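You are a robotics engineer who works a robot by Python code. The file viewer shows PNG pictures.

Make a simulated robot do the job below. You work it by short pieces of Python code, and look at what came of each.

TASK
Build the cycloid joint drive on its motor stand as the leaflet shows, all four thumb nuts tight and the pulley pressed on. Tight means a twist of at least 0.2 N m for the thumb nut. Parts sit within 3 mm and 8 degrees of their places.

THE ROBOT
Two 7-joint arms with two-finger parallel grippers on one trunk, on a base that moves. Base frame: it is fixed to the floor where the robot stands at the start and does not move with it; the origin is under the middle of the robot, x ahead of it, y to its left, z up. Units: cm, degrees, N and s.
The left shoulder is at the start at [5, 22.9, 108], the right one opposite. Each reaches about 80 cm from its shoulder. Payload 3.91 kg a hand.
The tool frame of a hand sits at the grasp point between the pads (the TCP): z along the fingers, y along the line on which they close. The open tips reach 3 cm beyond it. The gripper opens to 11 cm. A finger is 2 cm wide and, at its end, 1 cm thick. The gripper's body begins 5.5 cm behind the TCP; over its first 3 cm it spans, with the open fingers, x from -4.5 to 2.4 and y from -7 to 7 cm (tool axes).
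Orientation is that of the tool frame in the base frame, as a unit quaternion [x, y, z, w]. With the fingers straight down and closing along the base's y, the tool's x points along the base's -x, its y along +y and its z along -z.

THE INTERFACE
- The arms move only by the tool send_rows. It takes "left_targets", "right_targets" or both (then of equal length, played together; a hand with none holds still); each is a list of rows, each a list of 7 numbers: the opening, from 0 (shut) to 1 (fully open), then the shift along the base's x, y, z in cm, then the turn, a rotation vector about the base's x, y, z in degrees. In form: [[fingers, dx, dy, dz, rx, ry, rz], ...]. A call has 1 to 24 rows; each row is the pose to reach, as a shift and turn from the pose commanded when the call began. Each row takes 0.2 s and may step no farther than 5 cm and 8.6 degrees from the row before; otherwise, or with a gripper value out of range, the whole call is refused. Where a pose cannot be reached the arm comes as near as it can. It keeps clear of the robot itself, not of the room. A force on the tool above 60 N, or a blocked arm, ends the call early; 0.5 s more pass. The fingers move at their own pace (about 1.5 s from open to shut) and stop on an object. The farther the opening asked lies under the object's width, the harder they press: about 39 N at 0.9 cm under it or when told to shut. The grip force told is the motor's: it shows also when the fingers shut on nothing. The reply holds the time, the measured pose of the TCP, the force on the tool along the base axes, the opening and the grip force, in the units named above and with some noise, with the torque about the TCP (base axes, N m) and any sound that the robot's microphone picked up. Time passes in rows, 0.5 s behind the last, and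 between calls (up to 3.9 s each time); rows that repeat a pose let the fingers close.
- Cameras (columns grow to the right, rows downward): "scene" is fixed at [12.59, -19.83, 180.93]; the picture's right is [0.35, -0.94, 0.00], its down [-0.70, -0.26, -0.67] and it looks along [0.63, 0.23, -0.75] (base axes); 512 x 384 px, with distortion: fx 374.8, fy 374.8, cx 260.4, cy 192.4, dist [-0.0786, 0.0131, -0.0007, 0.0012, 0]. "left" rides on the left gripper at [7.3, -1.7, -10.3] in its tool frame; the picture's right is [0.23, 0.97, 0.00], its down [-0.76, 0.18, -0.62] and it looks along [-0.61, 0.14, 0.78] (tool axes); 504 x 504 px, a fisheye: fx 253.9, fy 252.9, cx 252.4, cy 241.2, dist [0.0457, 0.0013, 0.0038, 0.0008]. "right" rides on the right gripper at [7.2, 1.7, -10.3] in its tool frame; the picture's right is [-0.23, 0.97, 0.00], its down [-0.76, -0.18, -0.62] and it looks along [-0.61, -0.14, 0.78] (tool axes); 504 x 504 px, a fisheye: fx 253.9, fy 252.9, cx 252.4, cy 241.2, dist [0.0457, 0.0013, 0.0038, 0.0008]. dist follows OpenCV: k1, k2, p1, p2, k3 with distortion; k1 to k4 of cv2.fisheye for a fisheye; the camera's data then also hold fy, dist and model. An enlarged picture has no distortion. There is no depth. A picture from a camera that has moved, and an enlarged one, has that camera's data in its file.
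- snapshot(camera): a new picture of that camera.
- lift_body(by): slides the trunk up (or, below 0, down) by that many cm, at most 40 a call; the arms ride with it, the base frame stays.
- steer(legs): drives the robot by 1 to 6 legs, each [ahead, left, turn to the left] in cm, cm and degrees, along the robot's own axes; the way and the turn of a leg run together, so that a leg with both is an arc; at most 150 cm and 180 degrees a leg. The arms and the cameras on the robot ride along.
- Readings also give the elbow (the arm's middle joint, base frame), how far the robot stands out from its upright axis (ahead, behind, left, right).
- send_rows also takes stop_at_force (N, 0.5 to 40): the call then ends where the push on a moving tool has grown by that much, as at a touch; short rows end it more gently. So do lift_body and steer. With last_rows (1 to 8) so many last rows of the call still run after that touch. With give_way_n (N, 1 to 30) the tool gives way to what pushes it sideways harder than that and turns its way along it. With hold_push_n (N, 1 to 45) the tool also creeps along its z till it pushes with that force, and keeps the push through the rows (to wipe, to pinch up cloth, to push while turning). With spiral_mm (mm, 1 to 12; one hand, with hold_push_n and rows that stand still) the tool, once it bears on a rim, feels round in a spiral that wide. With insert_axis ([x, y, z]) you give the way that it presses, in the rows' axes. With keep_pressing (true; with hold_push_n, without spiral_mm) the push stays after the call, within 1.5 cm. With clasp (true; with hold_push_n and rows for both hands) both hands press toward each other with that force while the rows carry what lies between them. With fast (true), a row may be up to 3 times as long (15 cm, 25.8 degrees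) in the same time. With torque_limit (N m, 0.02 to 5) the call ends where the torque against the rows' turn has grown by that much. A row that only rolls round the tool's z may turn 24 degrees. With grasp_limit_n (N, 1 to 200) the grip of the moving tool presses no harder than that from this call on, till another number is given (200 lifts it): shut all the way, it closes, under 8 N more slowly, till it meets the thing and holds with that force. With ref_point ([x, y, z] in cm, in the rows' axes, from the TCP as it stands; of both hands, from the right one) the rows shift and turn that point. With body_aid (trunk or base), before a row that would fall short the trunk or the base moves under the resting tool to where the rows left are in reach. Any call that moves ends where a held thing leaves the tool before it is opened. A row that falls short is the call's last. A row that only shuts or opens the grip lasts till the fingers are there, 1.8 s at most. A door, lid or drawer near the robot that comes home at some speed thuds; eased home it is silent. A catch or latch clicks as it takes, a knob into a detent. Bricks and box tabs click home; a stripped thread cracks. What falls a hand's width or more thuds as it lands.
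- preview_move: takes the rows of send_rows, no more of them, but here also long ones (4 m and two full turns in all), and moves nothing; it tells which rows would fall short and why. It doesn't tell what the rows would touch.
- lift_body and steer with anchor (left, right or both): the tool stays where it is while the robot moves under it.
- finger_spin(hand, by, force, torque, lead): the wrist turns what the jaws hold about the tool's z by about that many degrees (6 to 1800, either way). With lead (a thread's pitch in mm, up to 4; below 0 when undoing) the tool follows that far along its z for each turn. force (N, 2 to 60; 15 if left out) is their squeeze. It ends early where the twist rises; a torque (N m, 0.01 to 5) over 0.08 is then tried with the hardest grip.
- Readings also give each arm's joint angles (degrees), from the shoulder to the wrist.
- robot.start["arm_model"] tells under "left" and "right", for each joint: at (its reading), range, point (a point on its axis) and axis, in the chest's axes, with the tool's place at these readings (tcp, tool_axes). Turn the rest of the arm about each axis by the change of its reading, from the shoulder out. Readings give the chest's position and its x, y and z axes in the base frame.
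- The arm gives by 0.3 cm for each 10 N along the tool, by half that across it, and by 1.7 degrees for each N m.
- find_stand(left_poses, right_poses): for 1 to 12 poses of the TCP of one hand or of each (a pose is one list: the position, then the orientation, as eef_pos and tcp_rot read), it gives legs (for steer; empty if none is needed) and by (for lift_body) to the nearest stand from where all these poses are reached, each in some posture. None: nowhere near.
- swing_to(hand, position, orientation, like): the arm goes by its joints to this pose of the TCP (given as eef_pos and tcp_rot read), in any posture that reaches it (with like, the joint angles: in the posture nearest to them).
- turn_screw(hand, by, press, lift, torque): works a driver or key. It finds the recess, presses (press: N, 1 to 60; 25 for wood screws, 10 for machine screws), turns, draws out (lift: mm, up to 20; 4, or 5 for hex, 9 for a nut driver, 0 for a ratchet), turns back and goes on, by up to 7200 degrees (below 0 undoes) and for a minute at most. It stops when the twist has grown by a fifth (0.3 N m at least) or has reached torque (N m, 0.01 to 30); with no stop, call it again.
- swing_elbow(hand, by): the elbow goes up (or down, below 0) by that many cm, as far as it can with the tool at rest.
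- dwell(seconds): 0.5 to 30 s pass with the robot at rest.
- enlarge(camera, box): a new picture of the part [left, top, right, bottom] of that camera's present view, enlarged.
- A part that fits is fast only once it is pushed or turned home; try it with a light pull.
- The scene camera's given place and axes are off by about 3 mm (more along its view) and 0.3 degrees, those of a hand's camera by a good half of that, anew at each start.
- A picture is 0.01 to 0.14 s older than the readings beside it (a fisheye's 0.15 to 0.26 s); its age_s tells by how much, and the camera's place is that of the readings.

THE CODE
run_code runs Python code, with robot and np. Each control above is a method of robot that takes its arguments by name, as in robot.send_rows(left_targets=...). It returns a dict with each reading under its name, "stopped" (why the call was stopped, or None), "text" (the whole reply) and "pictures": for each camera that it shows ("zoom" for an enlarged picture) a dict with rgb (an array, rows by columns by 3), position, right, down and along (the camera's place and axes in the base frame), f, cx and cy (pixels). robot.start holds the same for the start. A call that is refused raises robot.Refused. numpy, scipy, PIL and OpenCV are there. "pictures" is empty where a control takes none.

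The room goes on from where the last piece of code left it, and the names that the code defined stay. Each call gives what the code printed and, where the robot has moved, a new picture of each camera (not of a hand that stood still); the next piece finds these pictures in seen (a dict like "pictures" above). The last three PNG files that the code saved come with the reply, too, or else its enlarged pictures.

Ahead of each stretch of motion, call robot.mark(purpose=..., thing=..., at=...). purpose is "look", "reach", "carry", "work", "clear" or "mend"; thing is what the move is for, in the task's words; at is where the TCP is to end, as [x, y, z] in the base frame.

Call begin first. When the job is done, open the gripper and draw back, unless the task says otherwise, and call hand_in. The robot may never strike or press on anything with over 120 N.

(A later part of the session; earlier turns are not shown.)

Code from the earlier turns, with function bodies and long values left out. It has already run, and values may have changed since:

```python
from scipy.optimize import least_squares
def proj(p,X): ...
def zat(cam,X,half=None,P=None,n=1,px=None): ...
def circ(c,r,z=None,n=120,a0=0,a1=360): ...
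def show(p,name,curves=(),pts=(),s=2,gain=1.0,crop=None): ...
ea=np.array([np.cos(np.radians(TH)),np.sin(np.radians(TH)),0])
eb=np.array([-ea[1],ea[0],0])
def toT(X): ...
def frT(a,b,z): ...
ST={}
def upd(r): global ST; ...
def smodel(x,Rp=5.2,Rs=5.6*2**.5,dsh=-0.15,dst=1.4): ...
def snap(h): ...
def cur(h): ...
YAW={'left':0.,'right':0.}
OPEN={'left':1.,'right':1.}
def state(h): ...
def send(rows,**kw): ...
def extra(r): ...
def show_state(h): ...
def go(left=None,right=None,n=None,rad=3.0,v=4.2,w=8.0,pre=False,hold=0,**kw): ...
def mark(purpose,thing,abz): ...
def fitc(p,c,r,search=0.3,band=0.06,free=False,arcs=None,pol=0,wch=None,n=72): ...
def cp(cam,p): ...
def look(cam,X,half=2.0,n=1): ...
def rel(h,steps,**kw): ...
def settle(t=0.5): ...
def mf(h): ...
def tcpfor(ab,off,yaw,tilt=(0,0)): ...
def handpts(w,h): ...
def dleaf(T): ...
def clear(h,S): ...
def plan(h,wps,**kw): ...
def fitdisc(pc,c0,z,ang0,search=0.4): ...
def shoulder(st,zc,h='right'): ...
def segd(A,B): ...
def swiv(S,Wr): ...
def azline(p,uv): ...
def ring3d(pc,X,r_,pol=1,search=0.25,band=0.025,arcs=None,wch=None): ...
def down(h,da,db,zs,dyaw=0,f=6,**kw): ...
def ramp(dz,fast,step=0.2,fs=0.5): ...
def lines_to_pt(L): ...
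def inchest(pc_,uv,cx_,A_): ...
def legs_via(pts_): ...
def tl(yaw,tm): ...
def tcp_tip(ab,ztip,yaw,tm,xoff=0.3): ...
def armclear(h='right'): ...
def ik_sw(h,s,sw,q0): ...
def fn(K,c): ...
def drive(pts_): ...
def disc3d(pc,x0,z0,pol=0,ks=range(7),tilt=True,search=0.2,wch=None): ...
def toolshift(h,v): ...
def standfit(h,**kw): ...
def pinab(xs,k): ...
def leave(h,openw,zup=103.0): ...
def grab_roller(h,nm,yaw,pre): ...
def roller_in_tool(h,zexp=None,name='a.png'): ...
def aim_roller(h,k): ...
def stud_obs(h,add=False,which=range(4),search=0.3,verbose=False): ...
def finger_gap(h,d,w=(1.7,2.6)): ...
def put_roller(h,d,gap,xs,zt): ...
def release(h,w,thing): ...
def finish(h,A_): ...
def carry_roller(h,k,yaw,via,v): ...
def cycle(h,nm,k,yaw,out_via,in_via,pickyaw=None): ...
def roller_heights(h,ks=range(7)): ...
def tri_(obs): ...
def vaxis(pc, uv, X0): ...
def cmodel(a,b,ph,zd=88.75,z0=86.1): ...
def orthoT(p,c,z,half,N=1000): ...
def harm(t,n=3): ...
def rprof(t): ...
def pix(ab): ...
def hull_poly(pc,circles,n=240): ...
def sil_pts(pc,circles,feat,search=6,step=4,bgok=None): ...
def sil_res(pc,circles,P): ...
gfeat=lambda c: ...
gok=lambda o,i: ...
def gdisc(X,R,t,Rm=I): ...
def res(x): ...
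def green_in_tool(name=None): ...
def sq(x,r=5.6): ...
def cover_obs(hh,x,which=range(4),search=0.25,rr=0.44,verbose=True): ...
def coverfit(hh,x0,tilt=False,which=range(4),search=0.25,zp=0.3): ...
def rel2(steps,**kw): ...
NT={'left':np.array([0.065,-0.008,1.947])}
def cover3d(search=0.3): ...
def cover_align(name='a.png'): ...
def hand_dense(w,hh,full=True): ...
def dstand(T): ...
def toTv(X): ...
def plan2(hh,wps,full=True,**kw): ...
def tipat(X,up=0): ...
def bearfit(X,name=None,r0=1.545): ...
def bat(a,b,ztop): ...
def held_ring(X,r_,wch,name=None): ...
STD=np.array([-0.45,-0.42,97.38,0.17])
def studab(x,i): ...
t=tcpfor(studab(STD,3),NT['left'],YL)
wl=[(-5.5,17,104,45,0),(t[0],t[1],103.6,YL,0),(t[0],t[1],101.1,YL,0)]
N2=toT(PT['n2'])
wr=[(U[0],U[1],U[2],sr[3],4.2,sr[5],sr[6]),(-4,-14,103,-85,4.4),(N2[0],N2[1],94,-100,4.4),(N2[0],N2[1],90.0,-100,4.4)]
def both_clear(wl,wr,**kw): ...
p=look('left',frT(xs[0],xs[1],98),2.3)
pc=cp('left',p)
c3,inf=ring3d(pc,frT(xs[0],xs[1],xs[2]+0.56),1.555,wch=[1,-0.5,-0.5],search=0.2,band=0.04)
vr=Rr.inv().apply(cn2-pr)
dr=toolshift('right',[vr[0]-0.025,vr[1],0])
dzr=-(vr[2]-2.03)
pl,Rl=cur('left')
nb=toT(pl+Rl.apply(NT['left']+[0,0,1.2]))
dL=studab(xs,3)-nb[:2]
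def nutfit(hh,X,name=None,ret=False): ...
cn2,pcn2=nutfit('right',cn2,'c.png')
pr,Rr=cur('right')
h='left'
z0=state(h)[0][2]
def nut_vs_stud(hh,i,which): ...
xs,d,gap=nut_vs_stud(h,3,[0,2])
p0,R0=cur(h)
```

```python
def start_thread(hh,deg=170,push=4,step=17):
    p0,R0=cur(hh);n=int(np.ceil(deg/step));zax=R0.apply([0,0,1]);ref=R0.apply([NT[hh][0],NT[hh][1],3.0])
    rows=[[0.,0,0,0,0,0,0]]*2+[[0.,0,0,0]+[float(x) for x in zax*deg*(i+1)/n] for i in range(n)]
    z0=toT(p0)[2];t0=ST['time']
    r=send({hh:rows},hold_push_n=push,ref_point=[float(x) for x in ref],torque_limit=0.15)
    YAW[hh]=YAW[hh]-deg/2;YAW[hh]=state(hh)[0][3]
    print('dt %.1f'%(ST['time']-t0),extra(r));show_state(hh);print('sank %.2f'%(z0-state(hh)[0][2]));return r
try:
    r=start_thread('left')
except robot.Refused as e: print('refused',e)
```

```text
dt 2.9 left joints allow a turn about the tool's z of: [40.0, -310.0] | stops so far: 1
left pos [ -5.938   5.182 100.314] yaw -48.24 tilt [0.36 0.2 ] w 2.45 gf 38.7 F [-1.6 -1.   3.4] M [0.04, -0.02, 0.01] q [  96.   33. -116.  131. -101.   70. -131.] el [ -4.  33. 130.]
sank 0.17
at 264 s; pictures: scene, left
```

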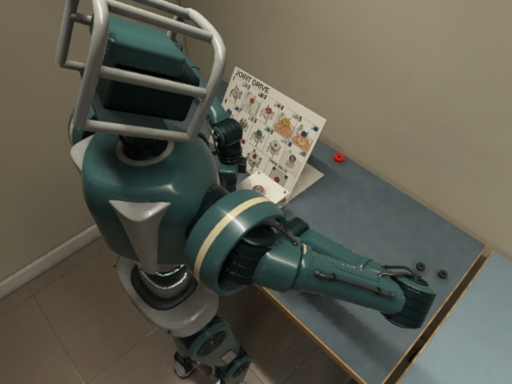

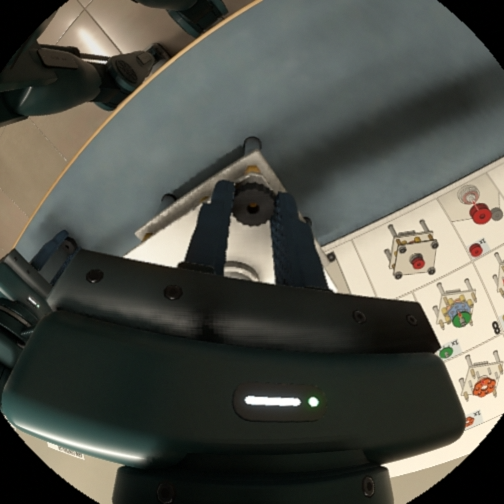

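```python
h='left'
d=toolshift(h,[0.075,0,0]);print(d)
r=rel(h,[(3.2,0,0,0),(3.2,d[0]-0.02,d[1]-0.012,0.05)])
settle()
p0,R0=cur(h);cn,pcn=nutfit(h,p0+R0.apply([0,0,1.95]),'a.png')
print(ST['left_mean force'])
```

```text
[-0.05   0.056  0.001]
dt 0.8 stops so far: 1
left pos [ -6.071   5.193 100.192] yaw -48.34 tilt [0.38 0.11] w 3.23 gf 0.0 F [0.3 0.  1.1] M [0.0, -0.01, 0.01] q [  96.   34. -116.  131. -101.   70. -131.] el [ -4.  33. 130.]
nut [-6.114  5.117 98.243] (0.378, 65, 72, 0.0013) in tool [-0.042 -0.096  1.949]
[0.17, 0.65, 0.04]
at 266 s; pictures: scene, left, a.png
```

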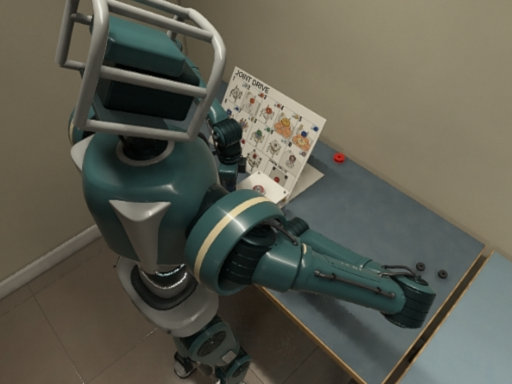

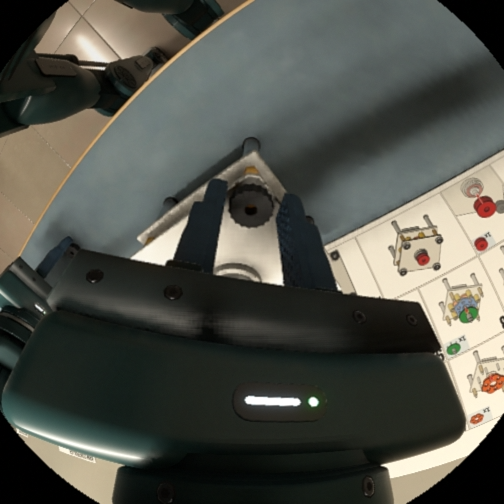

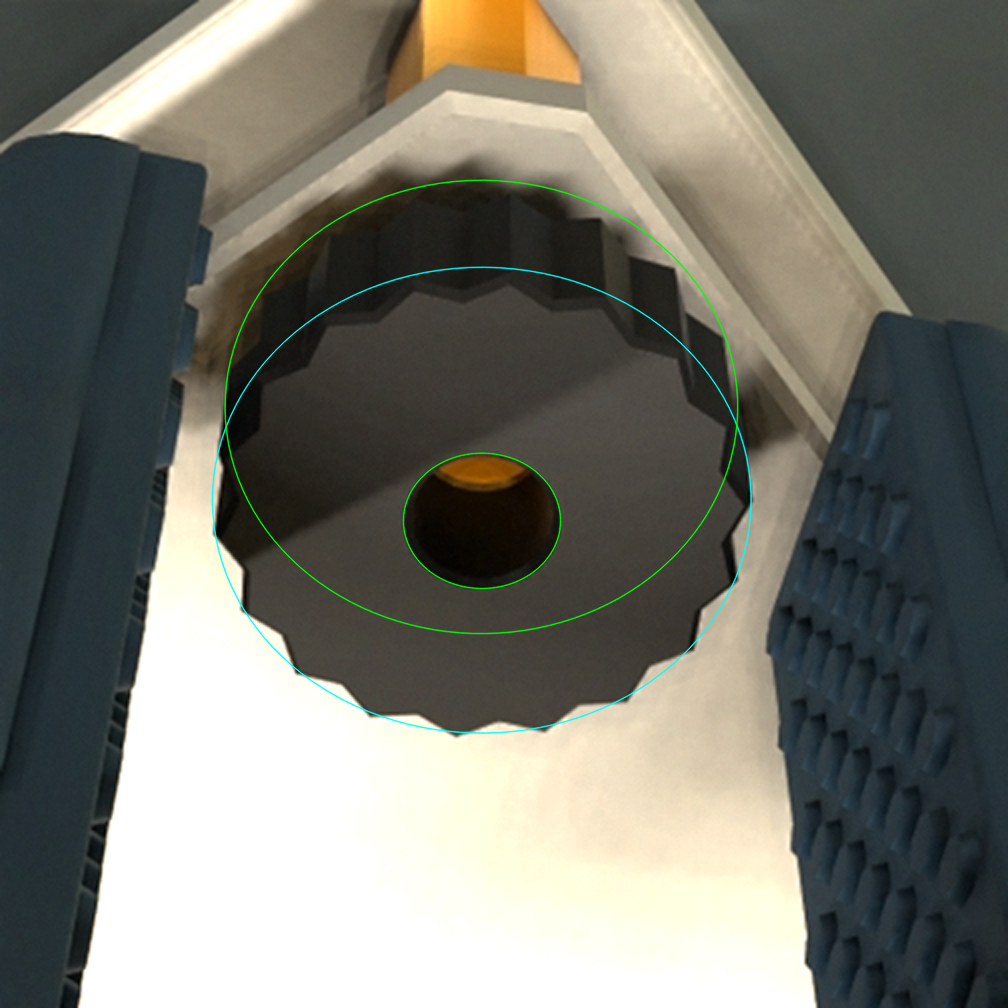

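```python
d=toolshift(h,[-0.03,-0.08,0])
r=rel(h,[(0,d[0],d[1],0.05)],grasp_limit_n=15)
def spin(hh,by,**kw):
    t0=ST['time'];z0=state(hh)[0][2]
    r=upd(robot.finger_spin(hand=hh,by=by,**kw));print(r['text'])
    OPEN[hh]=ST[hh+'_width']/11
    print('dt %.1f'%(ST['time']-t0),'sank %.2f'%(z0-state(hh)[0][2]));show_state(hh);return r
r=spin(h,1800,force=15,torque=0.3,lead=1.0)
```

```text
dt 1.0 stops so far: 1
left pos [ -6.081   5.063 100.204] yaw -48.31 tilt [0.26 0.17] w 2.48 gf 13.7 F [0.1 0.4 0.3] M [0.04, -0.01, 0.02] q [  96.   33. -116.  131. -102.   70. -131.] el [ -4.  33. 130.]
time: 334.1
left_eef_pos: [80.39, 14.38, 100.02]
left_tcp_rot: [0.736, 0.677, -0.001, 0.003]
left_force: [0.4, -0.8, 0.4]
left_mean force: [0.07, -0.03, -0.31]
left_moment: [0.0, 0.03, 0.03]
left_width: 3.88
left_finger_force: 0.0
left_joint angles: [76.0, 38.6, -96.6, 131.1, -108.6, 85.5, -155.7]
left_elbow: [93.28, 41.34, 121.71]
right_eef_pos: [64.13, -9.31, 89.31]
right_tcp_rot: [0.892, 0.453, 0.002, 0.001]
right_force: [-0.5, -0.3, 0.4]
right_mean force: [-0.14, -0.14, 0.14]
right_moment: [0.03, 0.0, 0.02]
right_width: 2.33
right_finger_force: 39.0
right_joint angles: [61.5, 52.2, -108.1, 131.6, -131.9, 73.7, 9.6]
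right_elbow: [50.0, -34.23, 117.9]
trunk travel left (down, up): [-50.3, 0.0]
robot x, y, heading: [48.96, 17.07, -25.1]
stands out: [36.4, 29.5, 46.8, 52.8]
chest position: [49.03, 17.29, 128.24]
chest axes: [[0.9051, -0.4252, 0.0], [0.4252, 0.9051, 0.0], [0.0, 0.0, 1.0]]
stops so far: 1
fingers rolled: 1100.0
strokes: 7
dt 67.3 sank 0.23
left pos [-5.962  5.176 99.973] yaw -68.56 tilt [-0.39 -0.26] w 3.88 gf 0.0 F [ 0.7 -0.5  0.4] M [0.0, 0.03, 0.03] q [  76.   39.  -97.  131. -109.   86. -156.] el [ -6.  35. 122.]
at 334 s; pictures: scene, left
```

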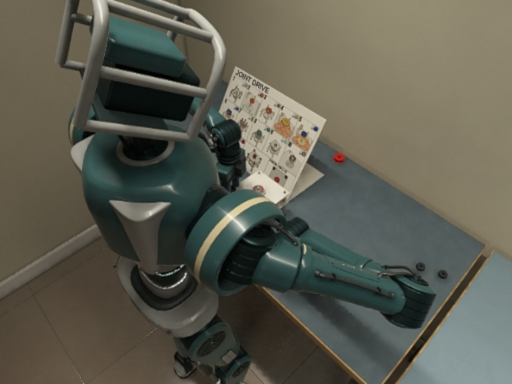

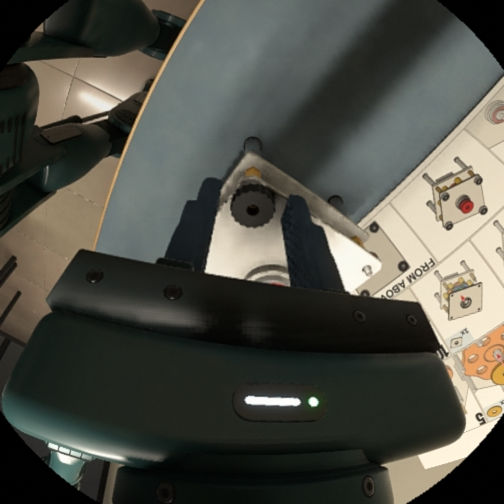

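```python
print(r['stopped'],{k:v for k,v in r.items() if k not in('text','pictures') and not k.startswith(('left_','right_'))})
p0,R0=cur(h);cn,pcn=nutfit(h,p0+R0.apply([0,0,1.95]),'a.png')
c3=pcn['position']+(cn-pcn['position'])*0.3775/fitc.info[0];print('by size',toT(c3),R0.inv().apply(c3-p0))
xs=standfit(h,verbose=True)
p=look(h,p0+R0.apply([0,0,3]),3);show(cp(h,p),'b.png',gain=1.3)
```

```text
None {'stopped': None, 'time': 334.1, 'trunk travel left (down, up)': [-50.3, 0.0], 'robot x, y, heading': [48.96, 17.07, -25.1], 'stands out': [36.4, 29.5, 46.8, 52.8], 'chest position': [49.03, 17.29, 128.24], 'chest axes': [[0.9051, -0.4252, 0.0], [0.4252, 0.9051, 0.0], [0.0, 0.0, 1.0]], 'stops so far': 1, 'fingers rolled': 1100.0, 'strokes': 7}
nut [-5.938  5.139 98.023] (0.376, 65, 72, 0.0012) in tool [-0.028  0.005  1.95 ]
by size [-5.921  5.114 97.975] [-0.057  0.012  1.999]
stud 2 [0.054 0.049 0.   ] (0.194, 66, 72, 0.0024) True
stud 3 [ 0.181 -0.254  0.   ] (0.192, 62, 72, 0.0075) False
stand [-0.396 -0.371 97.38   0.17 ] studs [2] res 0.00
at 334 s; pictures: a.png, b.png
```

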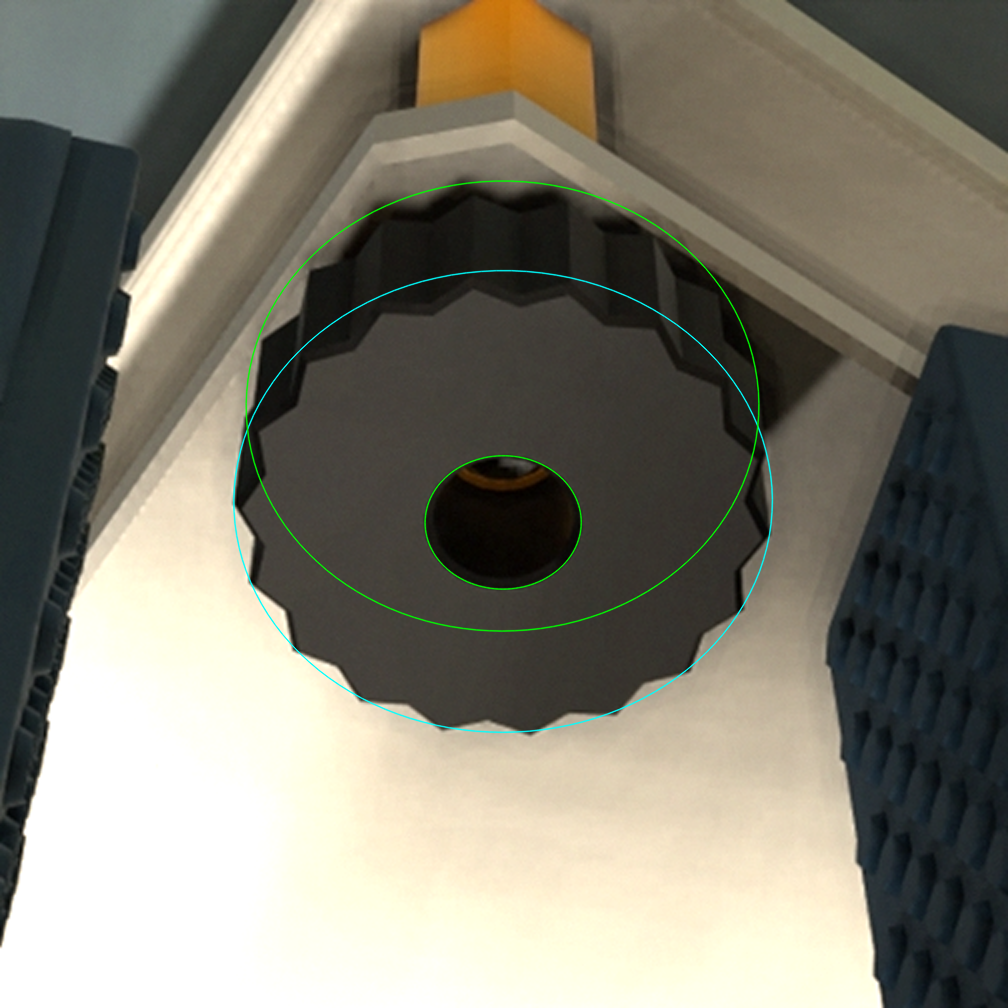

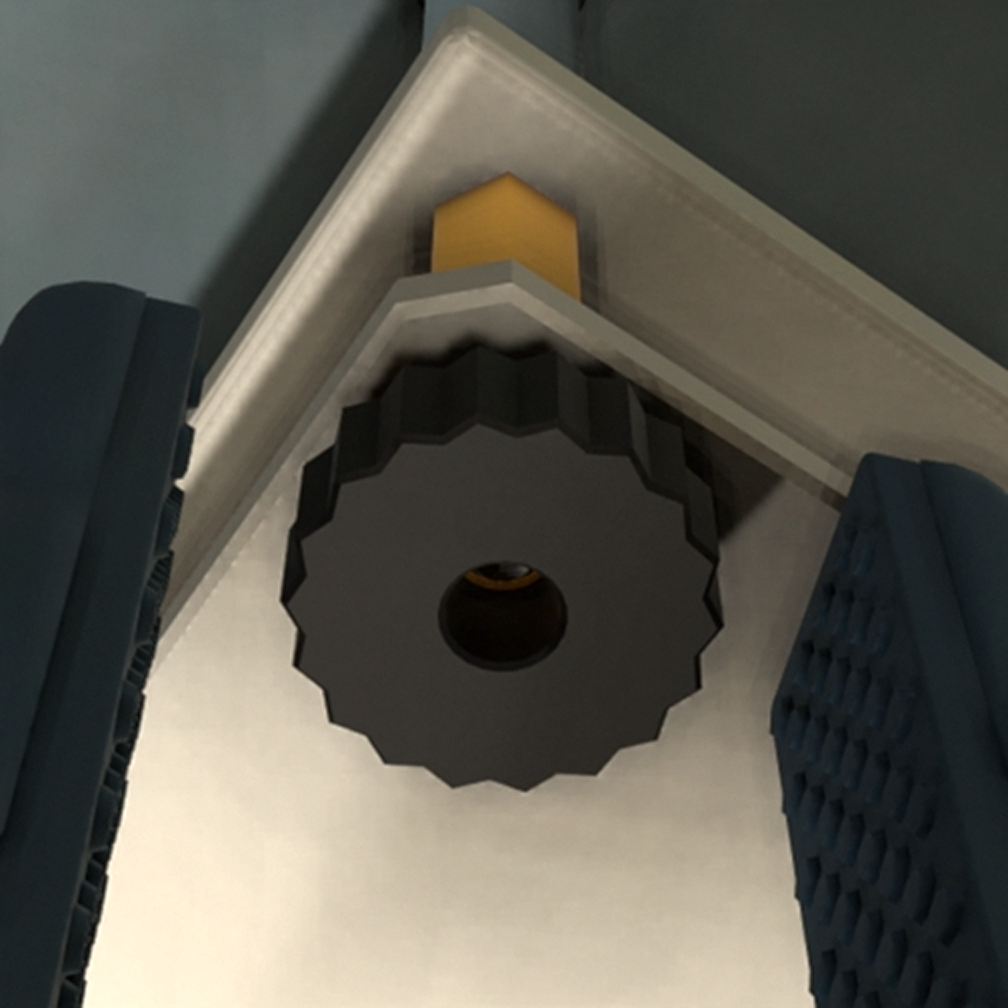

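```python
r=spin(h,900,force=15,torque=0.3,lead=1.0)
p0,R0=cur(h);cn,pcn=nutfit(h,p0+R0.apply([0,0,1.95]),'a.png')
c3=pcn['position']+(cn-pcn['position'])*0.3775/fitc.info[0];print('by size',toT(c3),R0.inv().apply(c3-p0))
```

```text
time: 380.1
left_eef_pos: [80.31, 14.25, 99.89]
left_tcp_rot: [-0.279, 0.96, -0.001, 0.004]
left_force: [-0.5, -0.3, 0.0]
left_mean force: [0.11, 0.05, 0.11]
left_moment: [-0.01, 0.03, -0.02]
left_width: 3.71
left_finger_force: 0.0
left_joint angles: [60.6, 37.8, -81.4, 130.9, -114.3, 97.5, -32.6]
left_elbow: [90.88, 42.04, 115.92]
right_eef_pos: [64.14, -9.31, 89.31]
right_tcp_rot: [0.892, 0.453, 0.002, 0.001]
right_force: [-0.7, -0.7, 0.6]
right_mean force: [-0.19, -0.04, 0.04]
right_moment: [-0.01, 0.0, 0.01]
right_width: 2.33
right_finger_force: 39.2
right_joint angles: [61.5, 52.2, -108.1, 131.6, -131.9, 73.7, 9.6]
right_elbow: [50.0, -34.23, 117.9]
trunk travel left (down, up): [-50.2, 0.1]
robot x, y, heading: [48.96, 17.07, -25.1]
stands out: [35.6, 29.5, 46.5, 52.8]
chest position: [49.03, 17.29, 128.24]
chest axes: [[0.9051, -0.4252, 0.0], [0.4252, 0.9051, 0.0], [0.0, 0.0, 1.0]]
stops so far: 1
fingers rolled: 473.0
strokes: 5
stopped: the twist at the wrist rose to the torque asked for
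dt 46.0 sank 0.15
left pos [-5.927  5.001 99.82 ] yaw 58.71 tilt [ 0.21 -0.55] w 3.71 gf 0.0 F [-0.3 -0.5  0. ] M [-0.01, 0.03, -0.02] q [  61.   38.  -81.  131. -114.   98.  -33.] el [ -9.  35. 116.]
nut [-5.874  5.085 97.87 ] (0.38, 53, 72, 0.0015) in tool [-0.084  0.011  1.951]
by size [-5.89   5.038 97.95 ] [-0.036 -0.     1.871]
at 380 s; pictures: scene, left, a.png
```

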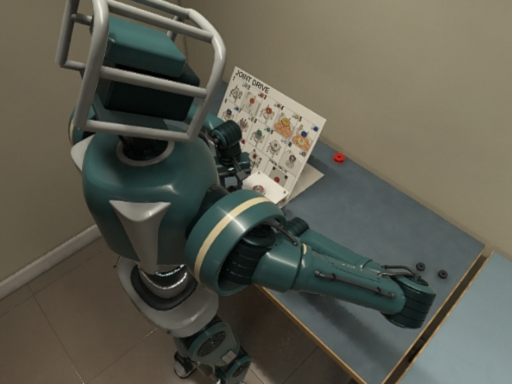

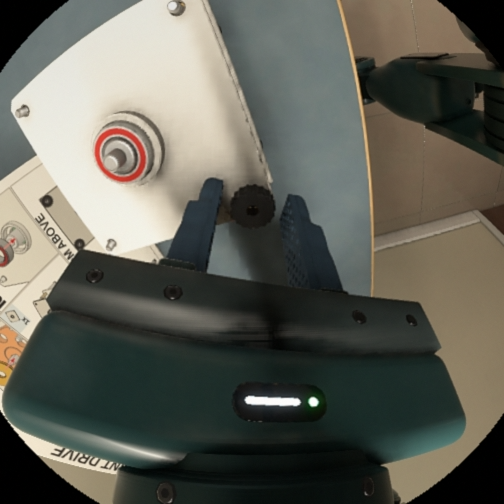

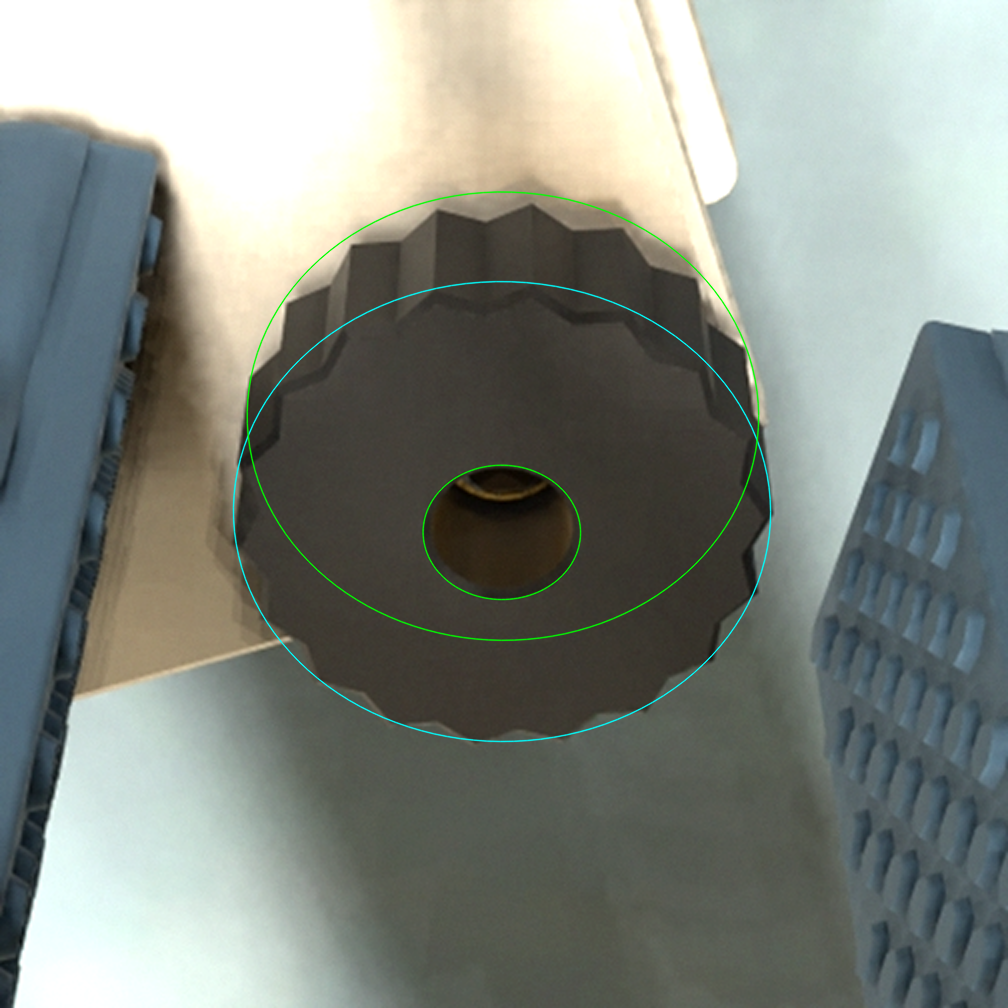

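```python
YAW['left']=58.7
NUTS=[3]
def standfit2(hh,verbose=True):
    it,so=stud_obs(hh,which=[i for i in range(4) if i not in NUTS]);obs=[(cp(hh,p),uv,8+i,0.,np.zeros(3)) for i,(p,uv) in so.items()];used=list(so)
    P=cp(hh,snap(hh));rs=None
    def vis(X):
        uv=proj(P,X);return 10<uv[0]<494 and 10<uv[1]<262 and np.hypot(uv[0]-252,uv[1]-241)<255
    for i in NUTS:
        X=smodel(STD,dst=0)[8+i]+[0,0,0.52]
        if not vis(X): continue
        pc=cp(hh,zat(hh,X,px=42,P=P));c=fitc(pc,X,0.36,search=0.3,band=0.04,free=True,pol=-1);c=fitc(pc,c,0.378,search=0.035,band=0.012,free=True,pol=-1);inf=fitc.info
        if inf[1]>45 and inf[3]<0.004 and abs(inf[0]-0.378)<0.012: obs.append((pc,proj(pc,c),8+i,0.52,np.zeros(3)));used.append('n%d'%i)
    X=frT(STD[0],STD[1],STD[2]+0.56)
    if vis(X):
        pc=cp(hh,look(hh,X,2.0));c,inf=ring3d(pc,X,1.555,wch=[1,-0.5,-0.5],search=0.3,band=0.04)
        if inf[1]>55 and inf[3]<0.004: rs=(pc,c);used.append('ring')
    def f(x):
        M=smodel(x,dst=0);o=[(proj(pc,M[k]+[0,0,dz])-uv)*np.linalg.norm(M[k]-pc['position'])/pc['f']/(0.01 if dz==0 else 0.025) for pc,uv,k,dz,_ in obs]
        if rs:
            pc,c=rs;e=frT(x[0],x[1]-0.02,x[2]+0.56)-c;u=(c-pc['position'])/np.linalg.norm(c-pc['position']);o+=[(e-(e@u)*u)/0.02,[(e@u)/0.05]]
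        o+=[[(x[2]-STD[2])/0.15,(x[3]-STD[3])/0.3]];return np.concatenate(o)
    s=least_squares(f,STD);print('stand',s.x,used,'res %.2f'%s.fun.std());return s.x
xs=standfit2('left')
sl=state('left')[0];sr=state('right')[0]
wl=[(sl[0],sl[1],103.5,sl[3],3.7),(-5,18,106,40,3.7),(-7,31,109,20,3.7)]
YR=-105;t=tcpfor(studab(STD,0),NT['right'],YR)
wr=[(sr[0],sr[1],93.5,sr[3],0),(-7.5,-15,103,YR,0),(t[0],t[1],103.2,YR,0),(t[0],t[1],101.0,YR,0)]
plan2('left',wl,rad=2.0,v=3.8);plan2('right',wr,rad=2.0,v=3.8);both_clear(wl,wr,rad=2.0,v=3.8)
```

```text
stand [-0.263 -0.516 97.281  0.113] [2, 'n3', 'ring'] res 0.99
leaflet [16.4 17.2 17.9 18.3 18.5 18.9 19.6 20.7 21.7 22.5 23. ] 
stand [ 0.6  2.   3.1  4.6  6.6  9.5 12.6 15.9 19.1 21.5 23. ] 
wall 42.4
N 11 every row is in reach
leaflet [21.2 21.9 22.4 22.2 22.1 21.8 20.  18.8 17.9 17.3] 
stand [6.8 7.5 8.4 9.6 8.7 6.5 3.9 2.8 1.8 1. ] 
wall 44.0
N 10 every row is in reach
hands apart [10. 11. 11. 12. 14. 16. 17. 18. 18. 19. 20.]
N 11 every row is in reach
at 380 s; pictures: scene, 1620_zoom.png, 1622_zoom.png, 1624_zoom.png
```

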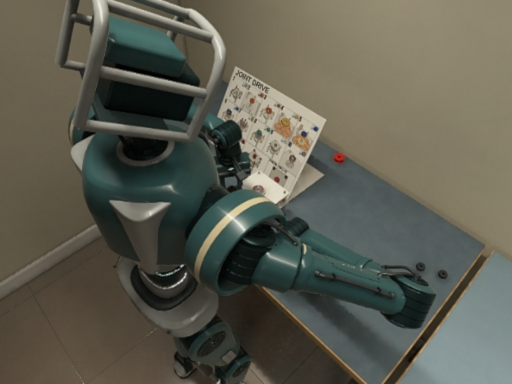

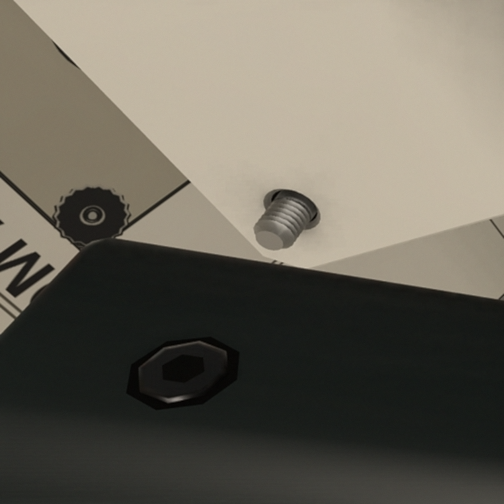

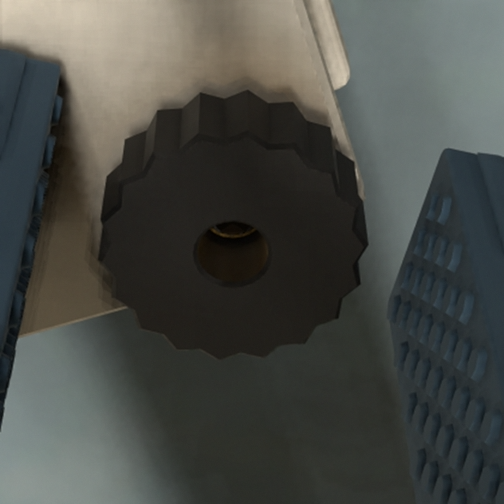

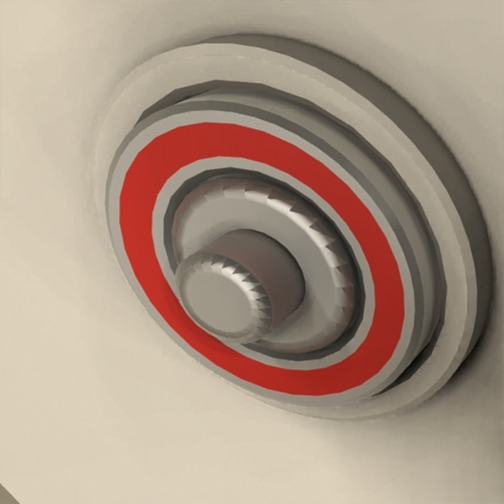

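```python
mark("carry","second thumb nut",(t[0],t[1],100.4))
go(left=wl,right=wr,rad=2.0,v=3.8);settle()
h='right'
def nut_vs_stud(hh,i):
    xs=standfit2(hh);p0,R0=cur(hh)
    nb=toT(p0+R0.apply(NT[hh]+[0,0,1.2]));d=studab(xs,i)-nb[:2];gap=nb[2]-xs[2];print('offset',d,'nut bottom over stud top %.2f'%gap);return xs,d,gap
xs,d,gap=nut_vs_stud(h,0)
p0,R0=cur(h);cn,pcn=nutfit(h,p0+R0.apply(NT[h]),'a.png')
```

```text
>> left joints allow a turn about the tool's z of: [50.0, -290.0] | right joints allow a turn about the tool's z of: [150.0, -200.0] | stops so far: 1
left pos [ -7.254  31.117 108.98 ] yaw 20.17 tilt [0.23 0.16] w 3.71 gf 0.1 F [ 0.   0.9 -0.7] M [0.0, -0.03, 0.03] q [  65.   95.  -66.  134.  -90.   88. -122.] el [-32.  48. 130.]
right pos [ -6.133  -6.055 101.101] yaw -104.85 tilt [-0.09 -0.16] w 2.33 gf 38.5 F [ 0.4 -0.4 -0.2] M [-0.02, 0.03, -0.04] q [  75.   18.  -93.  120. -106.   91.   29.] el [ -1. -36. 120.]
stand [-0.5   -0.411 97.421  0.334] [1, 'n3', 'ring'] res 0.66
offset [0.071 0.063] nut bottom over stud top 0.53
nut [-6.14  -6.1   99.148] (0.379, 72, 72, 0.0019) in tool [-0.039  0.002  1.942]
at 383 s; pictures: scene, right, left, a.png
```

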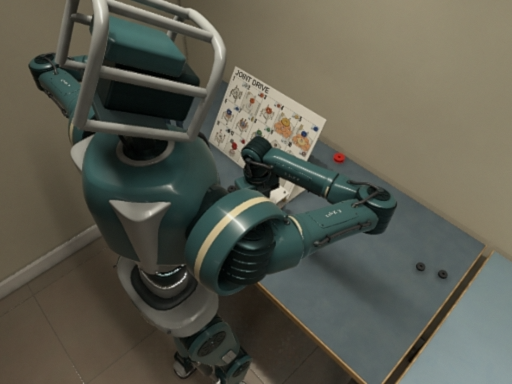

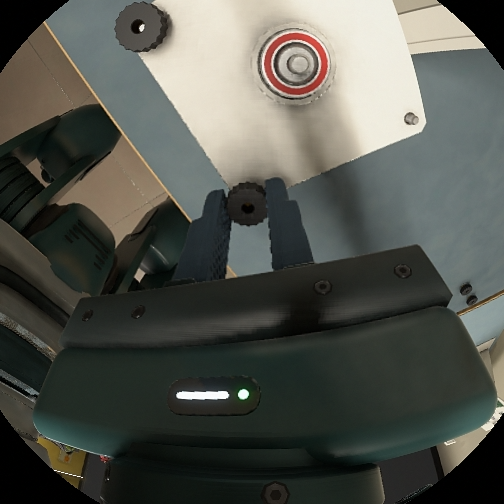

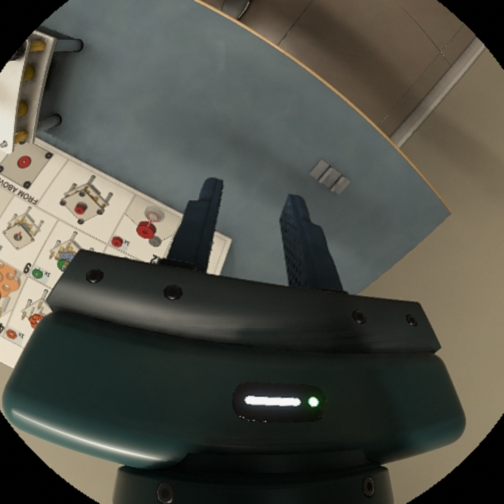

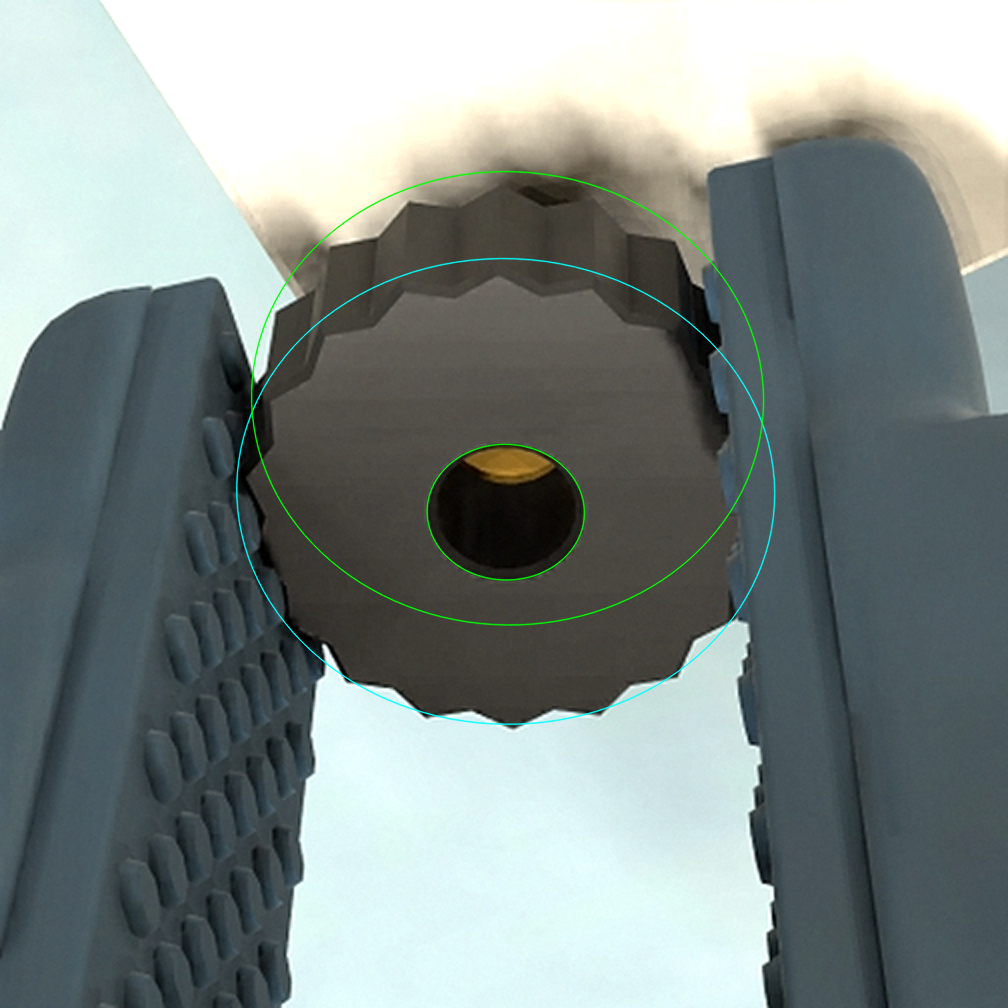

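```python
def set_nut(hh,i,d,gap,name):
    z0=state(hh)[0][2];s0=state(hh)[0]
    mark("work",name,(s0[0]+d[0],s0[1]+d[1],99.8))
    r=down(hh,d[0],d[1],[-0.1]+[-0.1+z for z in ramp(gap+0.5,max(gap-0.35,0),step=0.11,fs=0.2)],f=4)
    settle();print('went %.2f'%(z0-state(hh)[0][2]),mf(hh))
    return nut_vs_stud(hh,i)
xs,d,gap=set_nut(h,0,d,gap,"second thumb nut")
p0,R0=cur(h);cn,pcn=nutfit(h,p0+R0.apply(NT[h]),'a.png')
```

```text
dt 1.9 stops so far: 1 | stopped in row 7 (right hand): the force on the tool changed by as much as was asked; the commanded pose now lies on the row's line, as far along as the tool got
right pos [ -5.997  -5.952 100.411] yaw -104.98 tilt [-0.1  -0.03] w 2.33 gf 39.0 F [-0.1 -2.5 -0.6] M [-0.03, 0.03, 0.02] q [  74.   17.  -94.  119. -107.   90.   28.] el [ -1. -36. 120.]
went 0.68 [-0.6  -2.39 -0.66]
stand [-0.459 -0.361 97.414  0.155] [1, 'n3', 'ring'] res 0.80
offset [-0.039  0.023] nut bottom over stud top -0.15
nut [-6.006 -6.006 98.469] (0.378, 72, 72, 0.0014) in tool [-0.052  0.003  1.942]
at 386 s; pictures: scene, right, a.png
```

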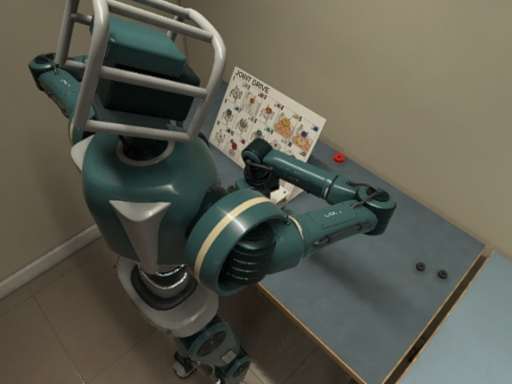

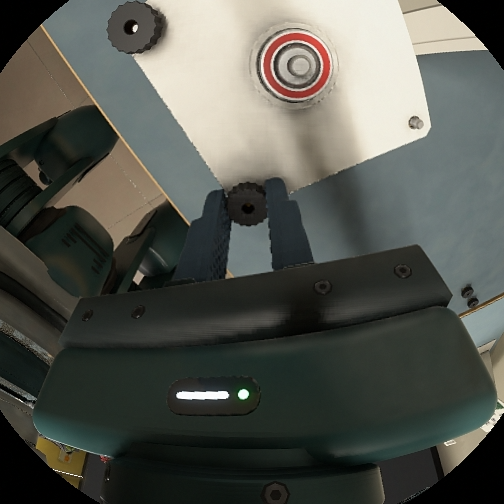

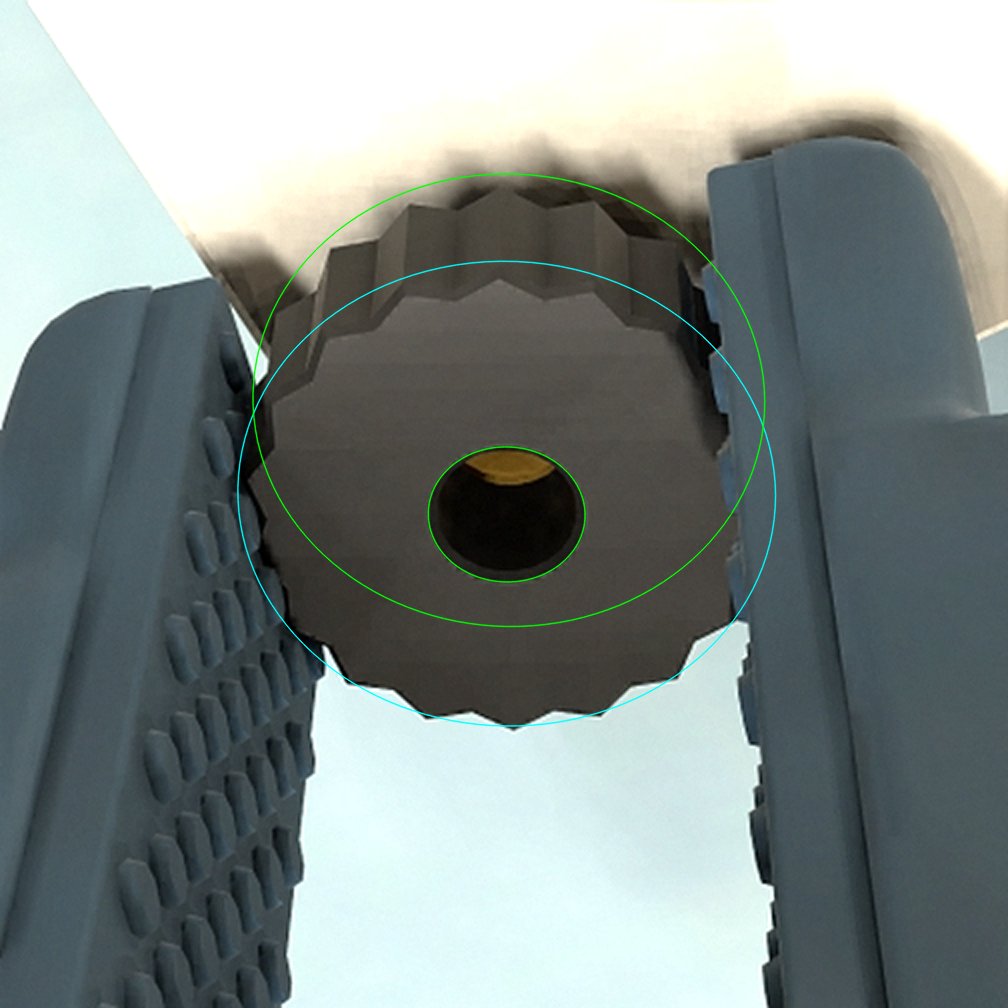

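```python
def start_thread(hh,deg=170,push=4,step=17,sh=(0,0)):
    p0,R0=cur(hh);n=int(np.ceil(deg/step));zax=R0.apply([0,0,1]);ref=R0.apply([NT[hh][0],NT[hh][1],3.0]);s=[float(x) for x in sh[0]*ea+sh[1]*eb]
    rows=[[0.]+s+[0,0,0]]*2+[[0.]+s+[float(x) for x in zax*deg*(i+1)/n] for i in range(n)]
    z0=toT(p0)[2];t0=ST['time']
    r=send({hh:rows},hold_push_n=push,ref_point=[float(x) for x in ref],torque_limit=0.15)
    YAW[hh]=YAW[hh]-deg/2;YAW[hh]=state(hh)[0][3]
    print('dt %.1f'%(ST['time']-t0),extra(r));show_state(hh);print('sank %.2f'%(z0-state(hh)[0][2]));return r
def spin(hh,by,**kw):
    t0=ST['time'];z0=state(hh)[0][2]
    r=upd(robot.finger_spin(hand=hh,by=by,**kw));print([l for l in r['text'].split('\n') if not l.startswith(('left_','right_','trunk','robot x','stands','chest'))])
    OPEN[hh]=ST[hh+'_width']/11
    print('dt %.1f'%(ST['time']-t0),'sank %.2f'%(z0-state(hh)[0][2]));show_state(hh);return r
def nutlook(hh,name='a.png'):
    p0,R0=cur(hh);cn,pcn=nutfit(hh,p0+R0.apply([0,0,1.95]),name)
    c3=pcn['position']+(cn-pcn['position'])*0.3775/fitc.info[0];print('by size',toT(c3),R0.inv().apply(c3-p0))
NT[h]=np.array([-0.045,0.002,1.942])
r=start_thread(h,135,sh=(-0.015,-0.04))
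assert not r['stopped']
r=spin(h,1800,force=15,torque=0.3,lead=1.0)
nutlook(h)
```

```text
dt 2.4 right joints allow a turn about the tool's z of: [20.0, -340.0] | stops so far: 1
right pos [ -5.931  -6.173 100.231] yaw -239.95 tilt [ 0.   -0.03] w 2.33 gf 39.1 F [-0.4  0.4  1.8] M [-0.04, 0.06, -0.03] q [  58.   17.  -79.  119. -117.  105.  157.] el [ -4. -36. 113.]
sank 0.18
['time: 453.8', 'stops so far: 1', 'fingers rolled: 1080.0', 'strokes: 7']
dt 65.6 sank 0.31
right pos [-5.897 -6.184 99.919] yaw -240.74 tilt [-0.01  0.81] w 3.68 gf 0.1 F [0.7 0.4 0.6] M [0.0, 0.01, 0.02] q [  53.   16.  -75.  119. -120.  108.  155.] el [ -5. -35. 111.]
nut [-5.957 -6.103 97.97 ] (0.38, 58, 72, 0.0017) in tool [-0.086 -0.011  1.95 ]
by size [-5.944 -6.151 98.05 ] [-0.039  0.002  1.87 ]
at 454 s; pictures: scene, right, a.png
```

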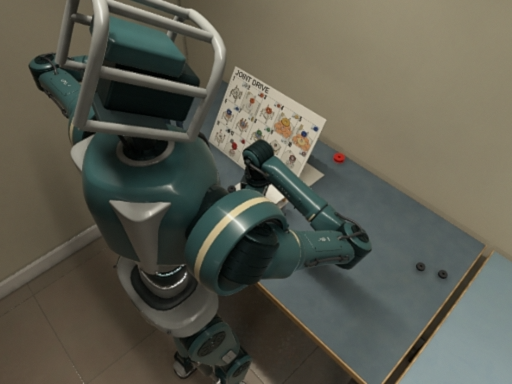

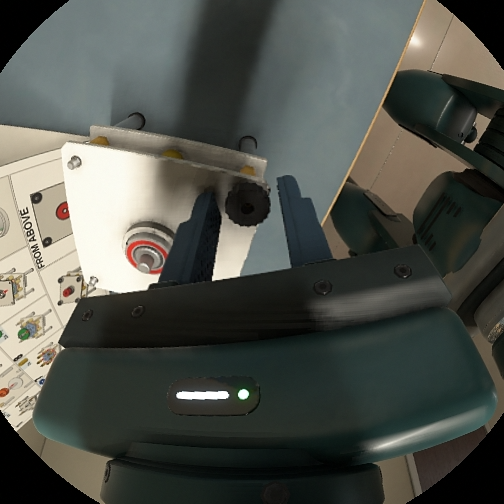

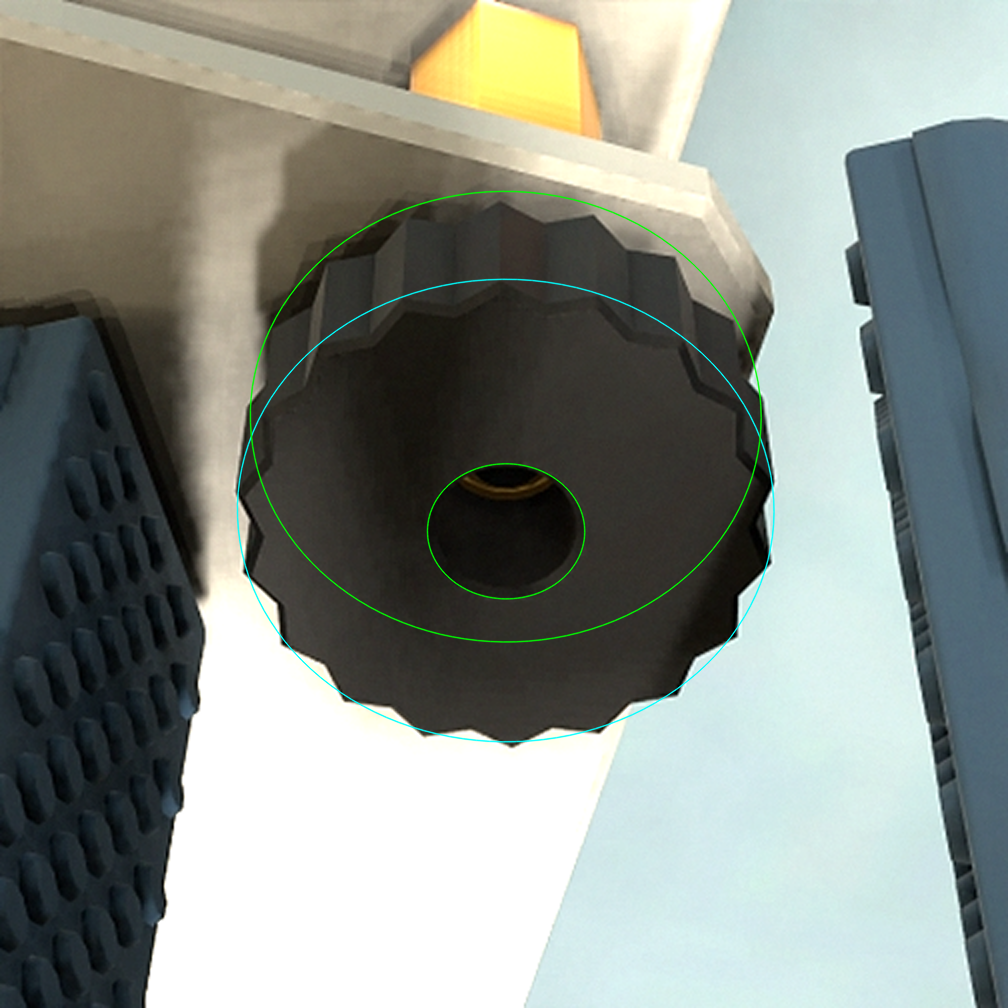

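```python
xs=standfit2(h);p0,R0=cur(h);tip=toT(p0+R0.apply([0,0,3]))[2];print('tips over cover %.2f'%(tip-(xs[2]-0.7)))
if tip-(xs[2]-0.7)>0.17:
    r=spin(h,900,force=15,torque=0.3,lead=1.0);nutlook(h)
    xs=standfit2(h);p0,R0=cur(h);tip=toT(p0+R0.apply([0,0,3]))[2];print('tips over cover %.2f'%(tip-(xs[2]-0.7)))
```

```text
stand [-0.388 -0.536 97.38   0.17 ] [1] res 0.00
tips over cover 0.24
['time: 493.6', 'stops so far: 1', 'fingers rolled: 241.0', 'strokes: 5', 'stopped: the twist at the wrist rose to the torque asked for']
dt 39.8 sank 0.07
right pos [-6.001 -6.036 99.853] yaw -85.02 tilt [0.78 0.52] w 3.74 gf 0.1 F [0.3 0.9 1.1] M [-0.04, 0.01, 0.03] q [  72.   18.  -93.  119. -108.   90.    7.] el [ -1. -36. 119.]
nut [-6.041 -6.096 97.903] (0.38, 68, 72, 0.0012) in tool [-0.084 -0.03   1.949]
by size [-6.031 -6.049 97.984] [-0.037 -0.017  1.869]
stand [-0.457 -0.385 97.347  0.381] [1, 'ring'] res 0.34
tips over cover 0.21
at 494 s; pictures: scene, right, a.png
```

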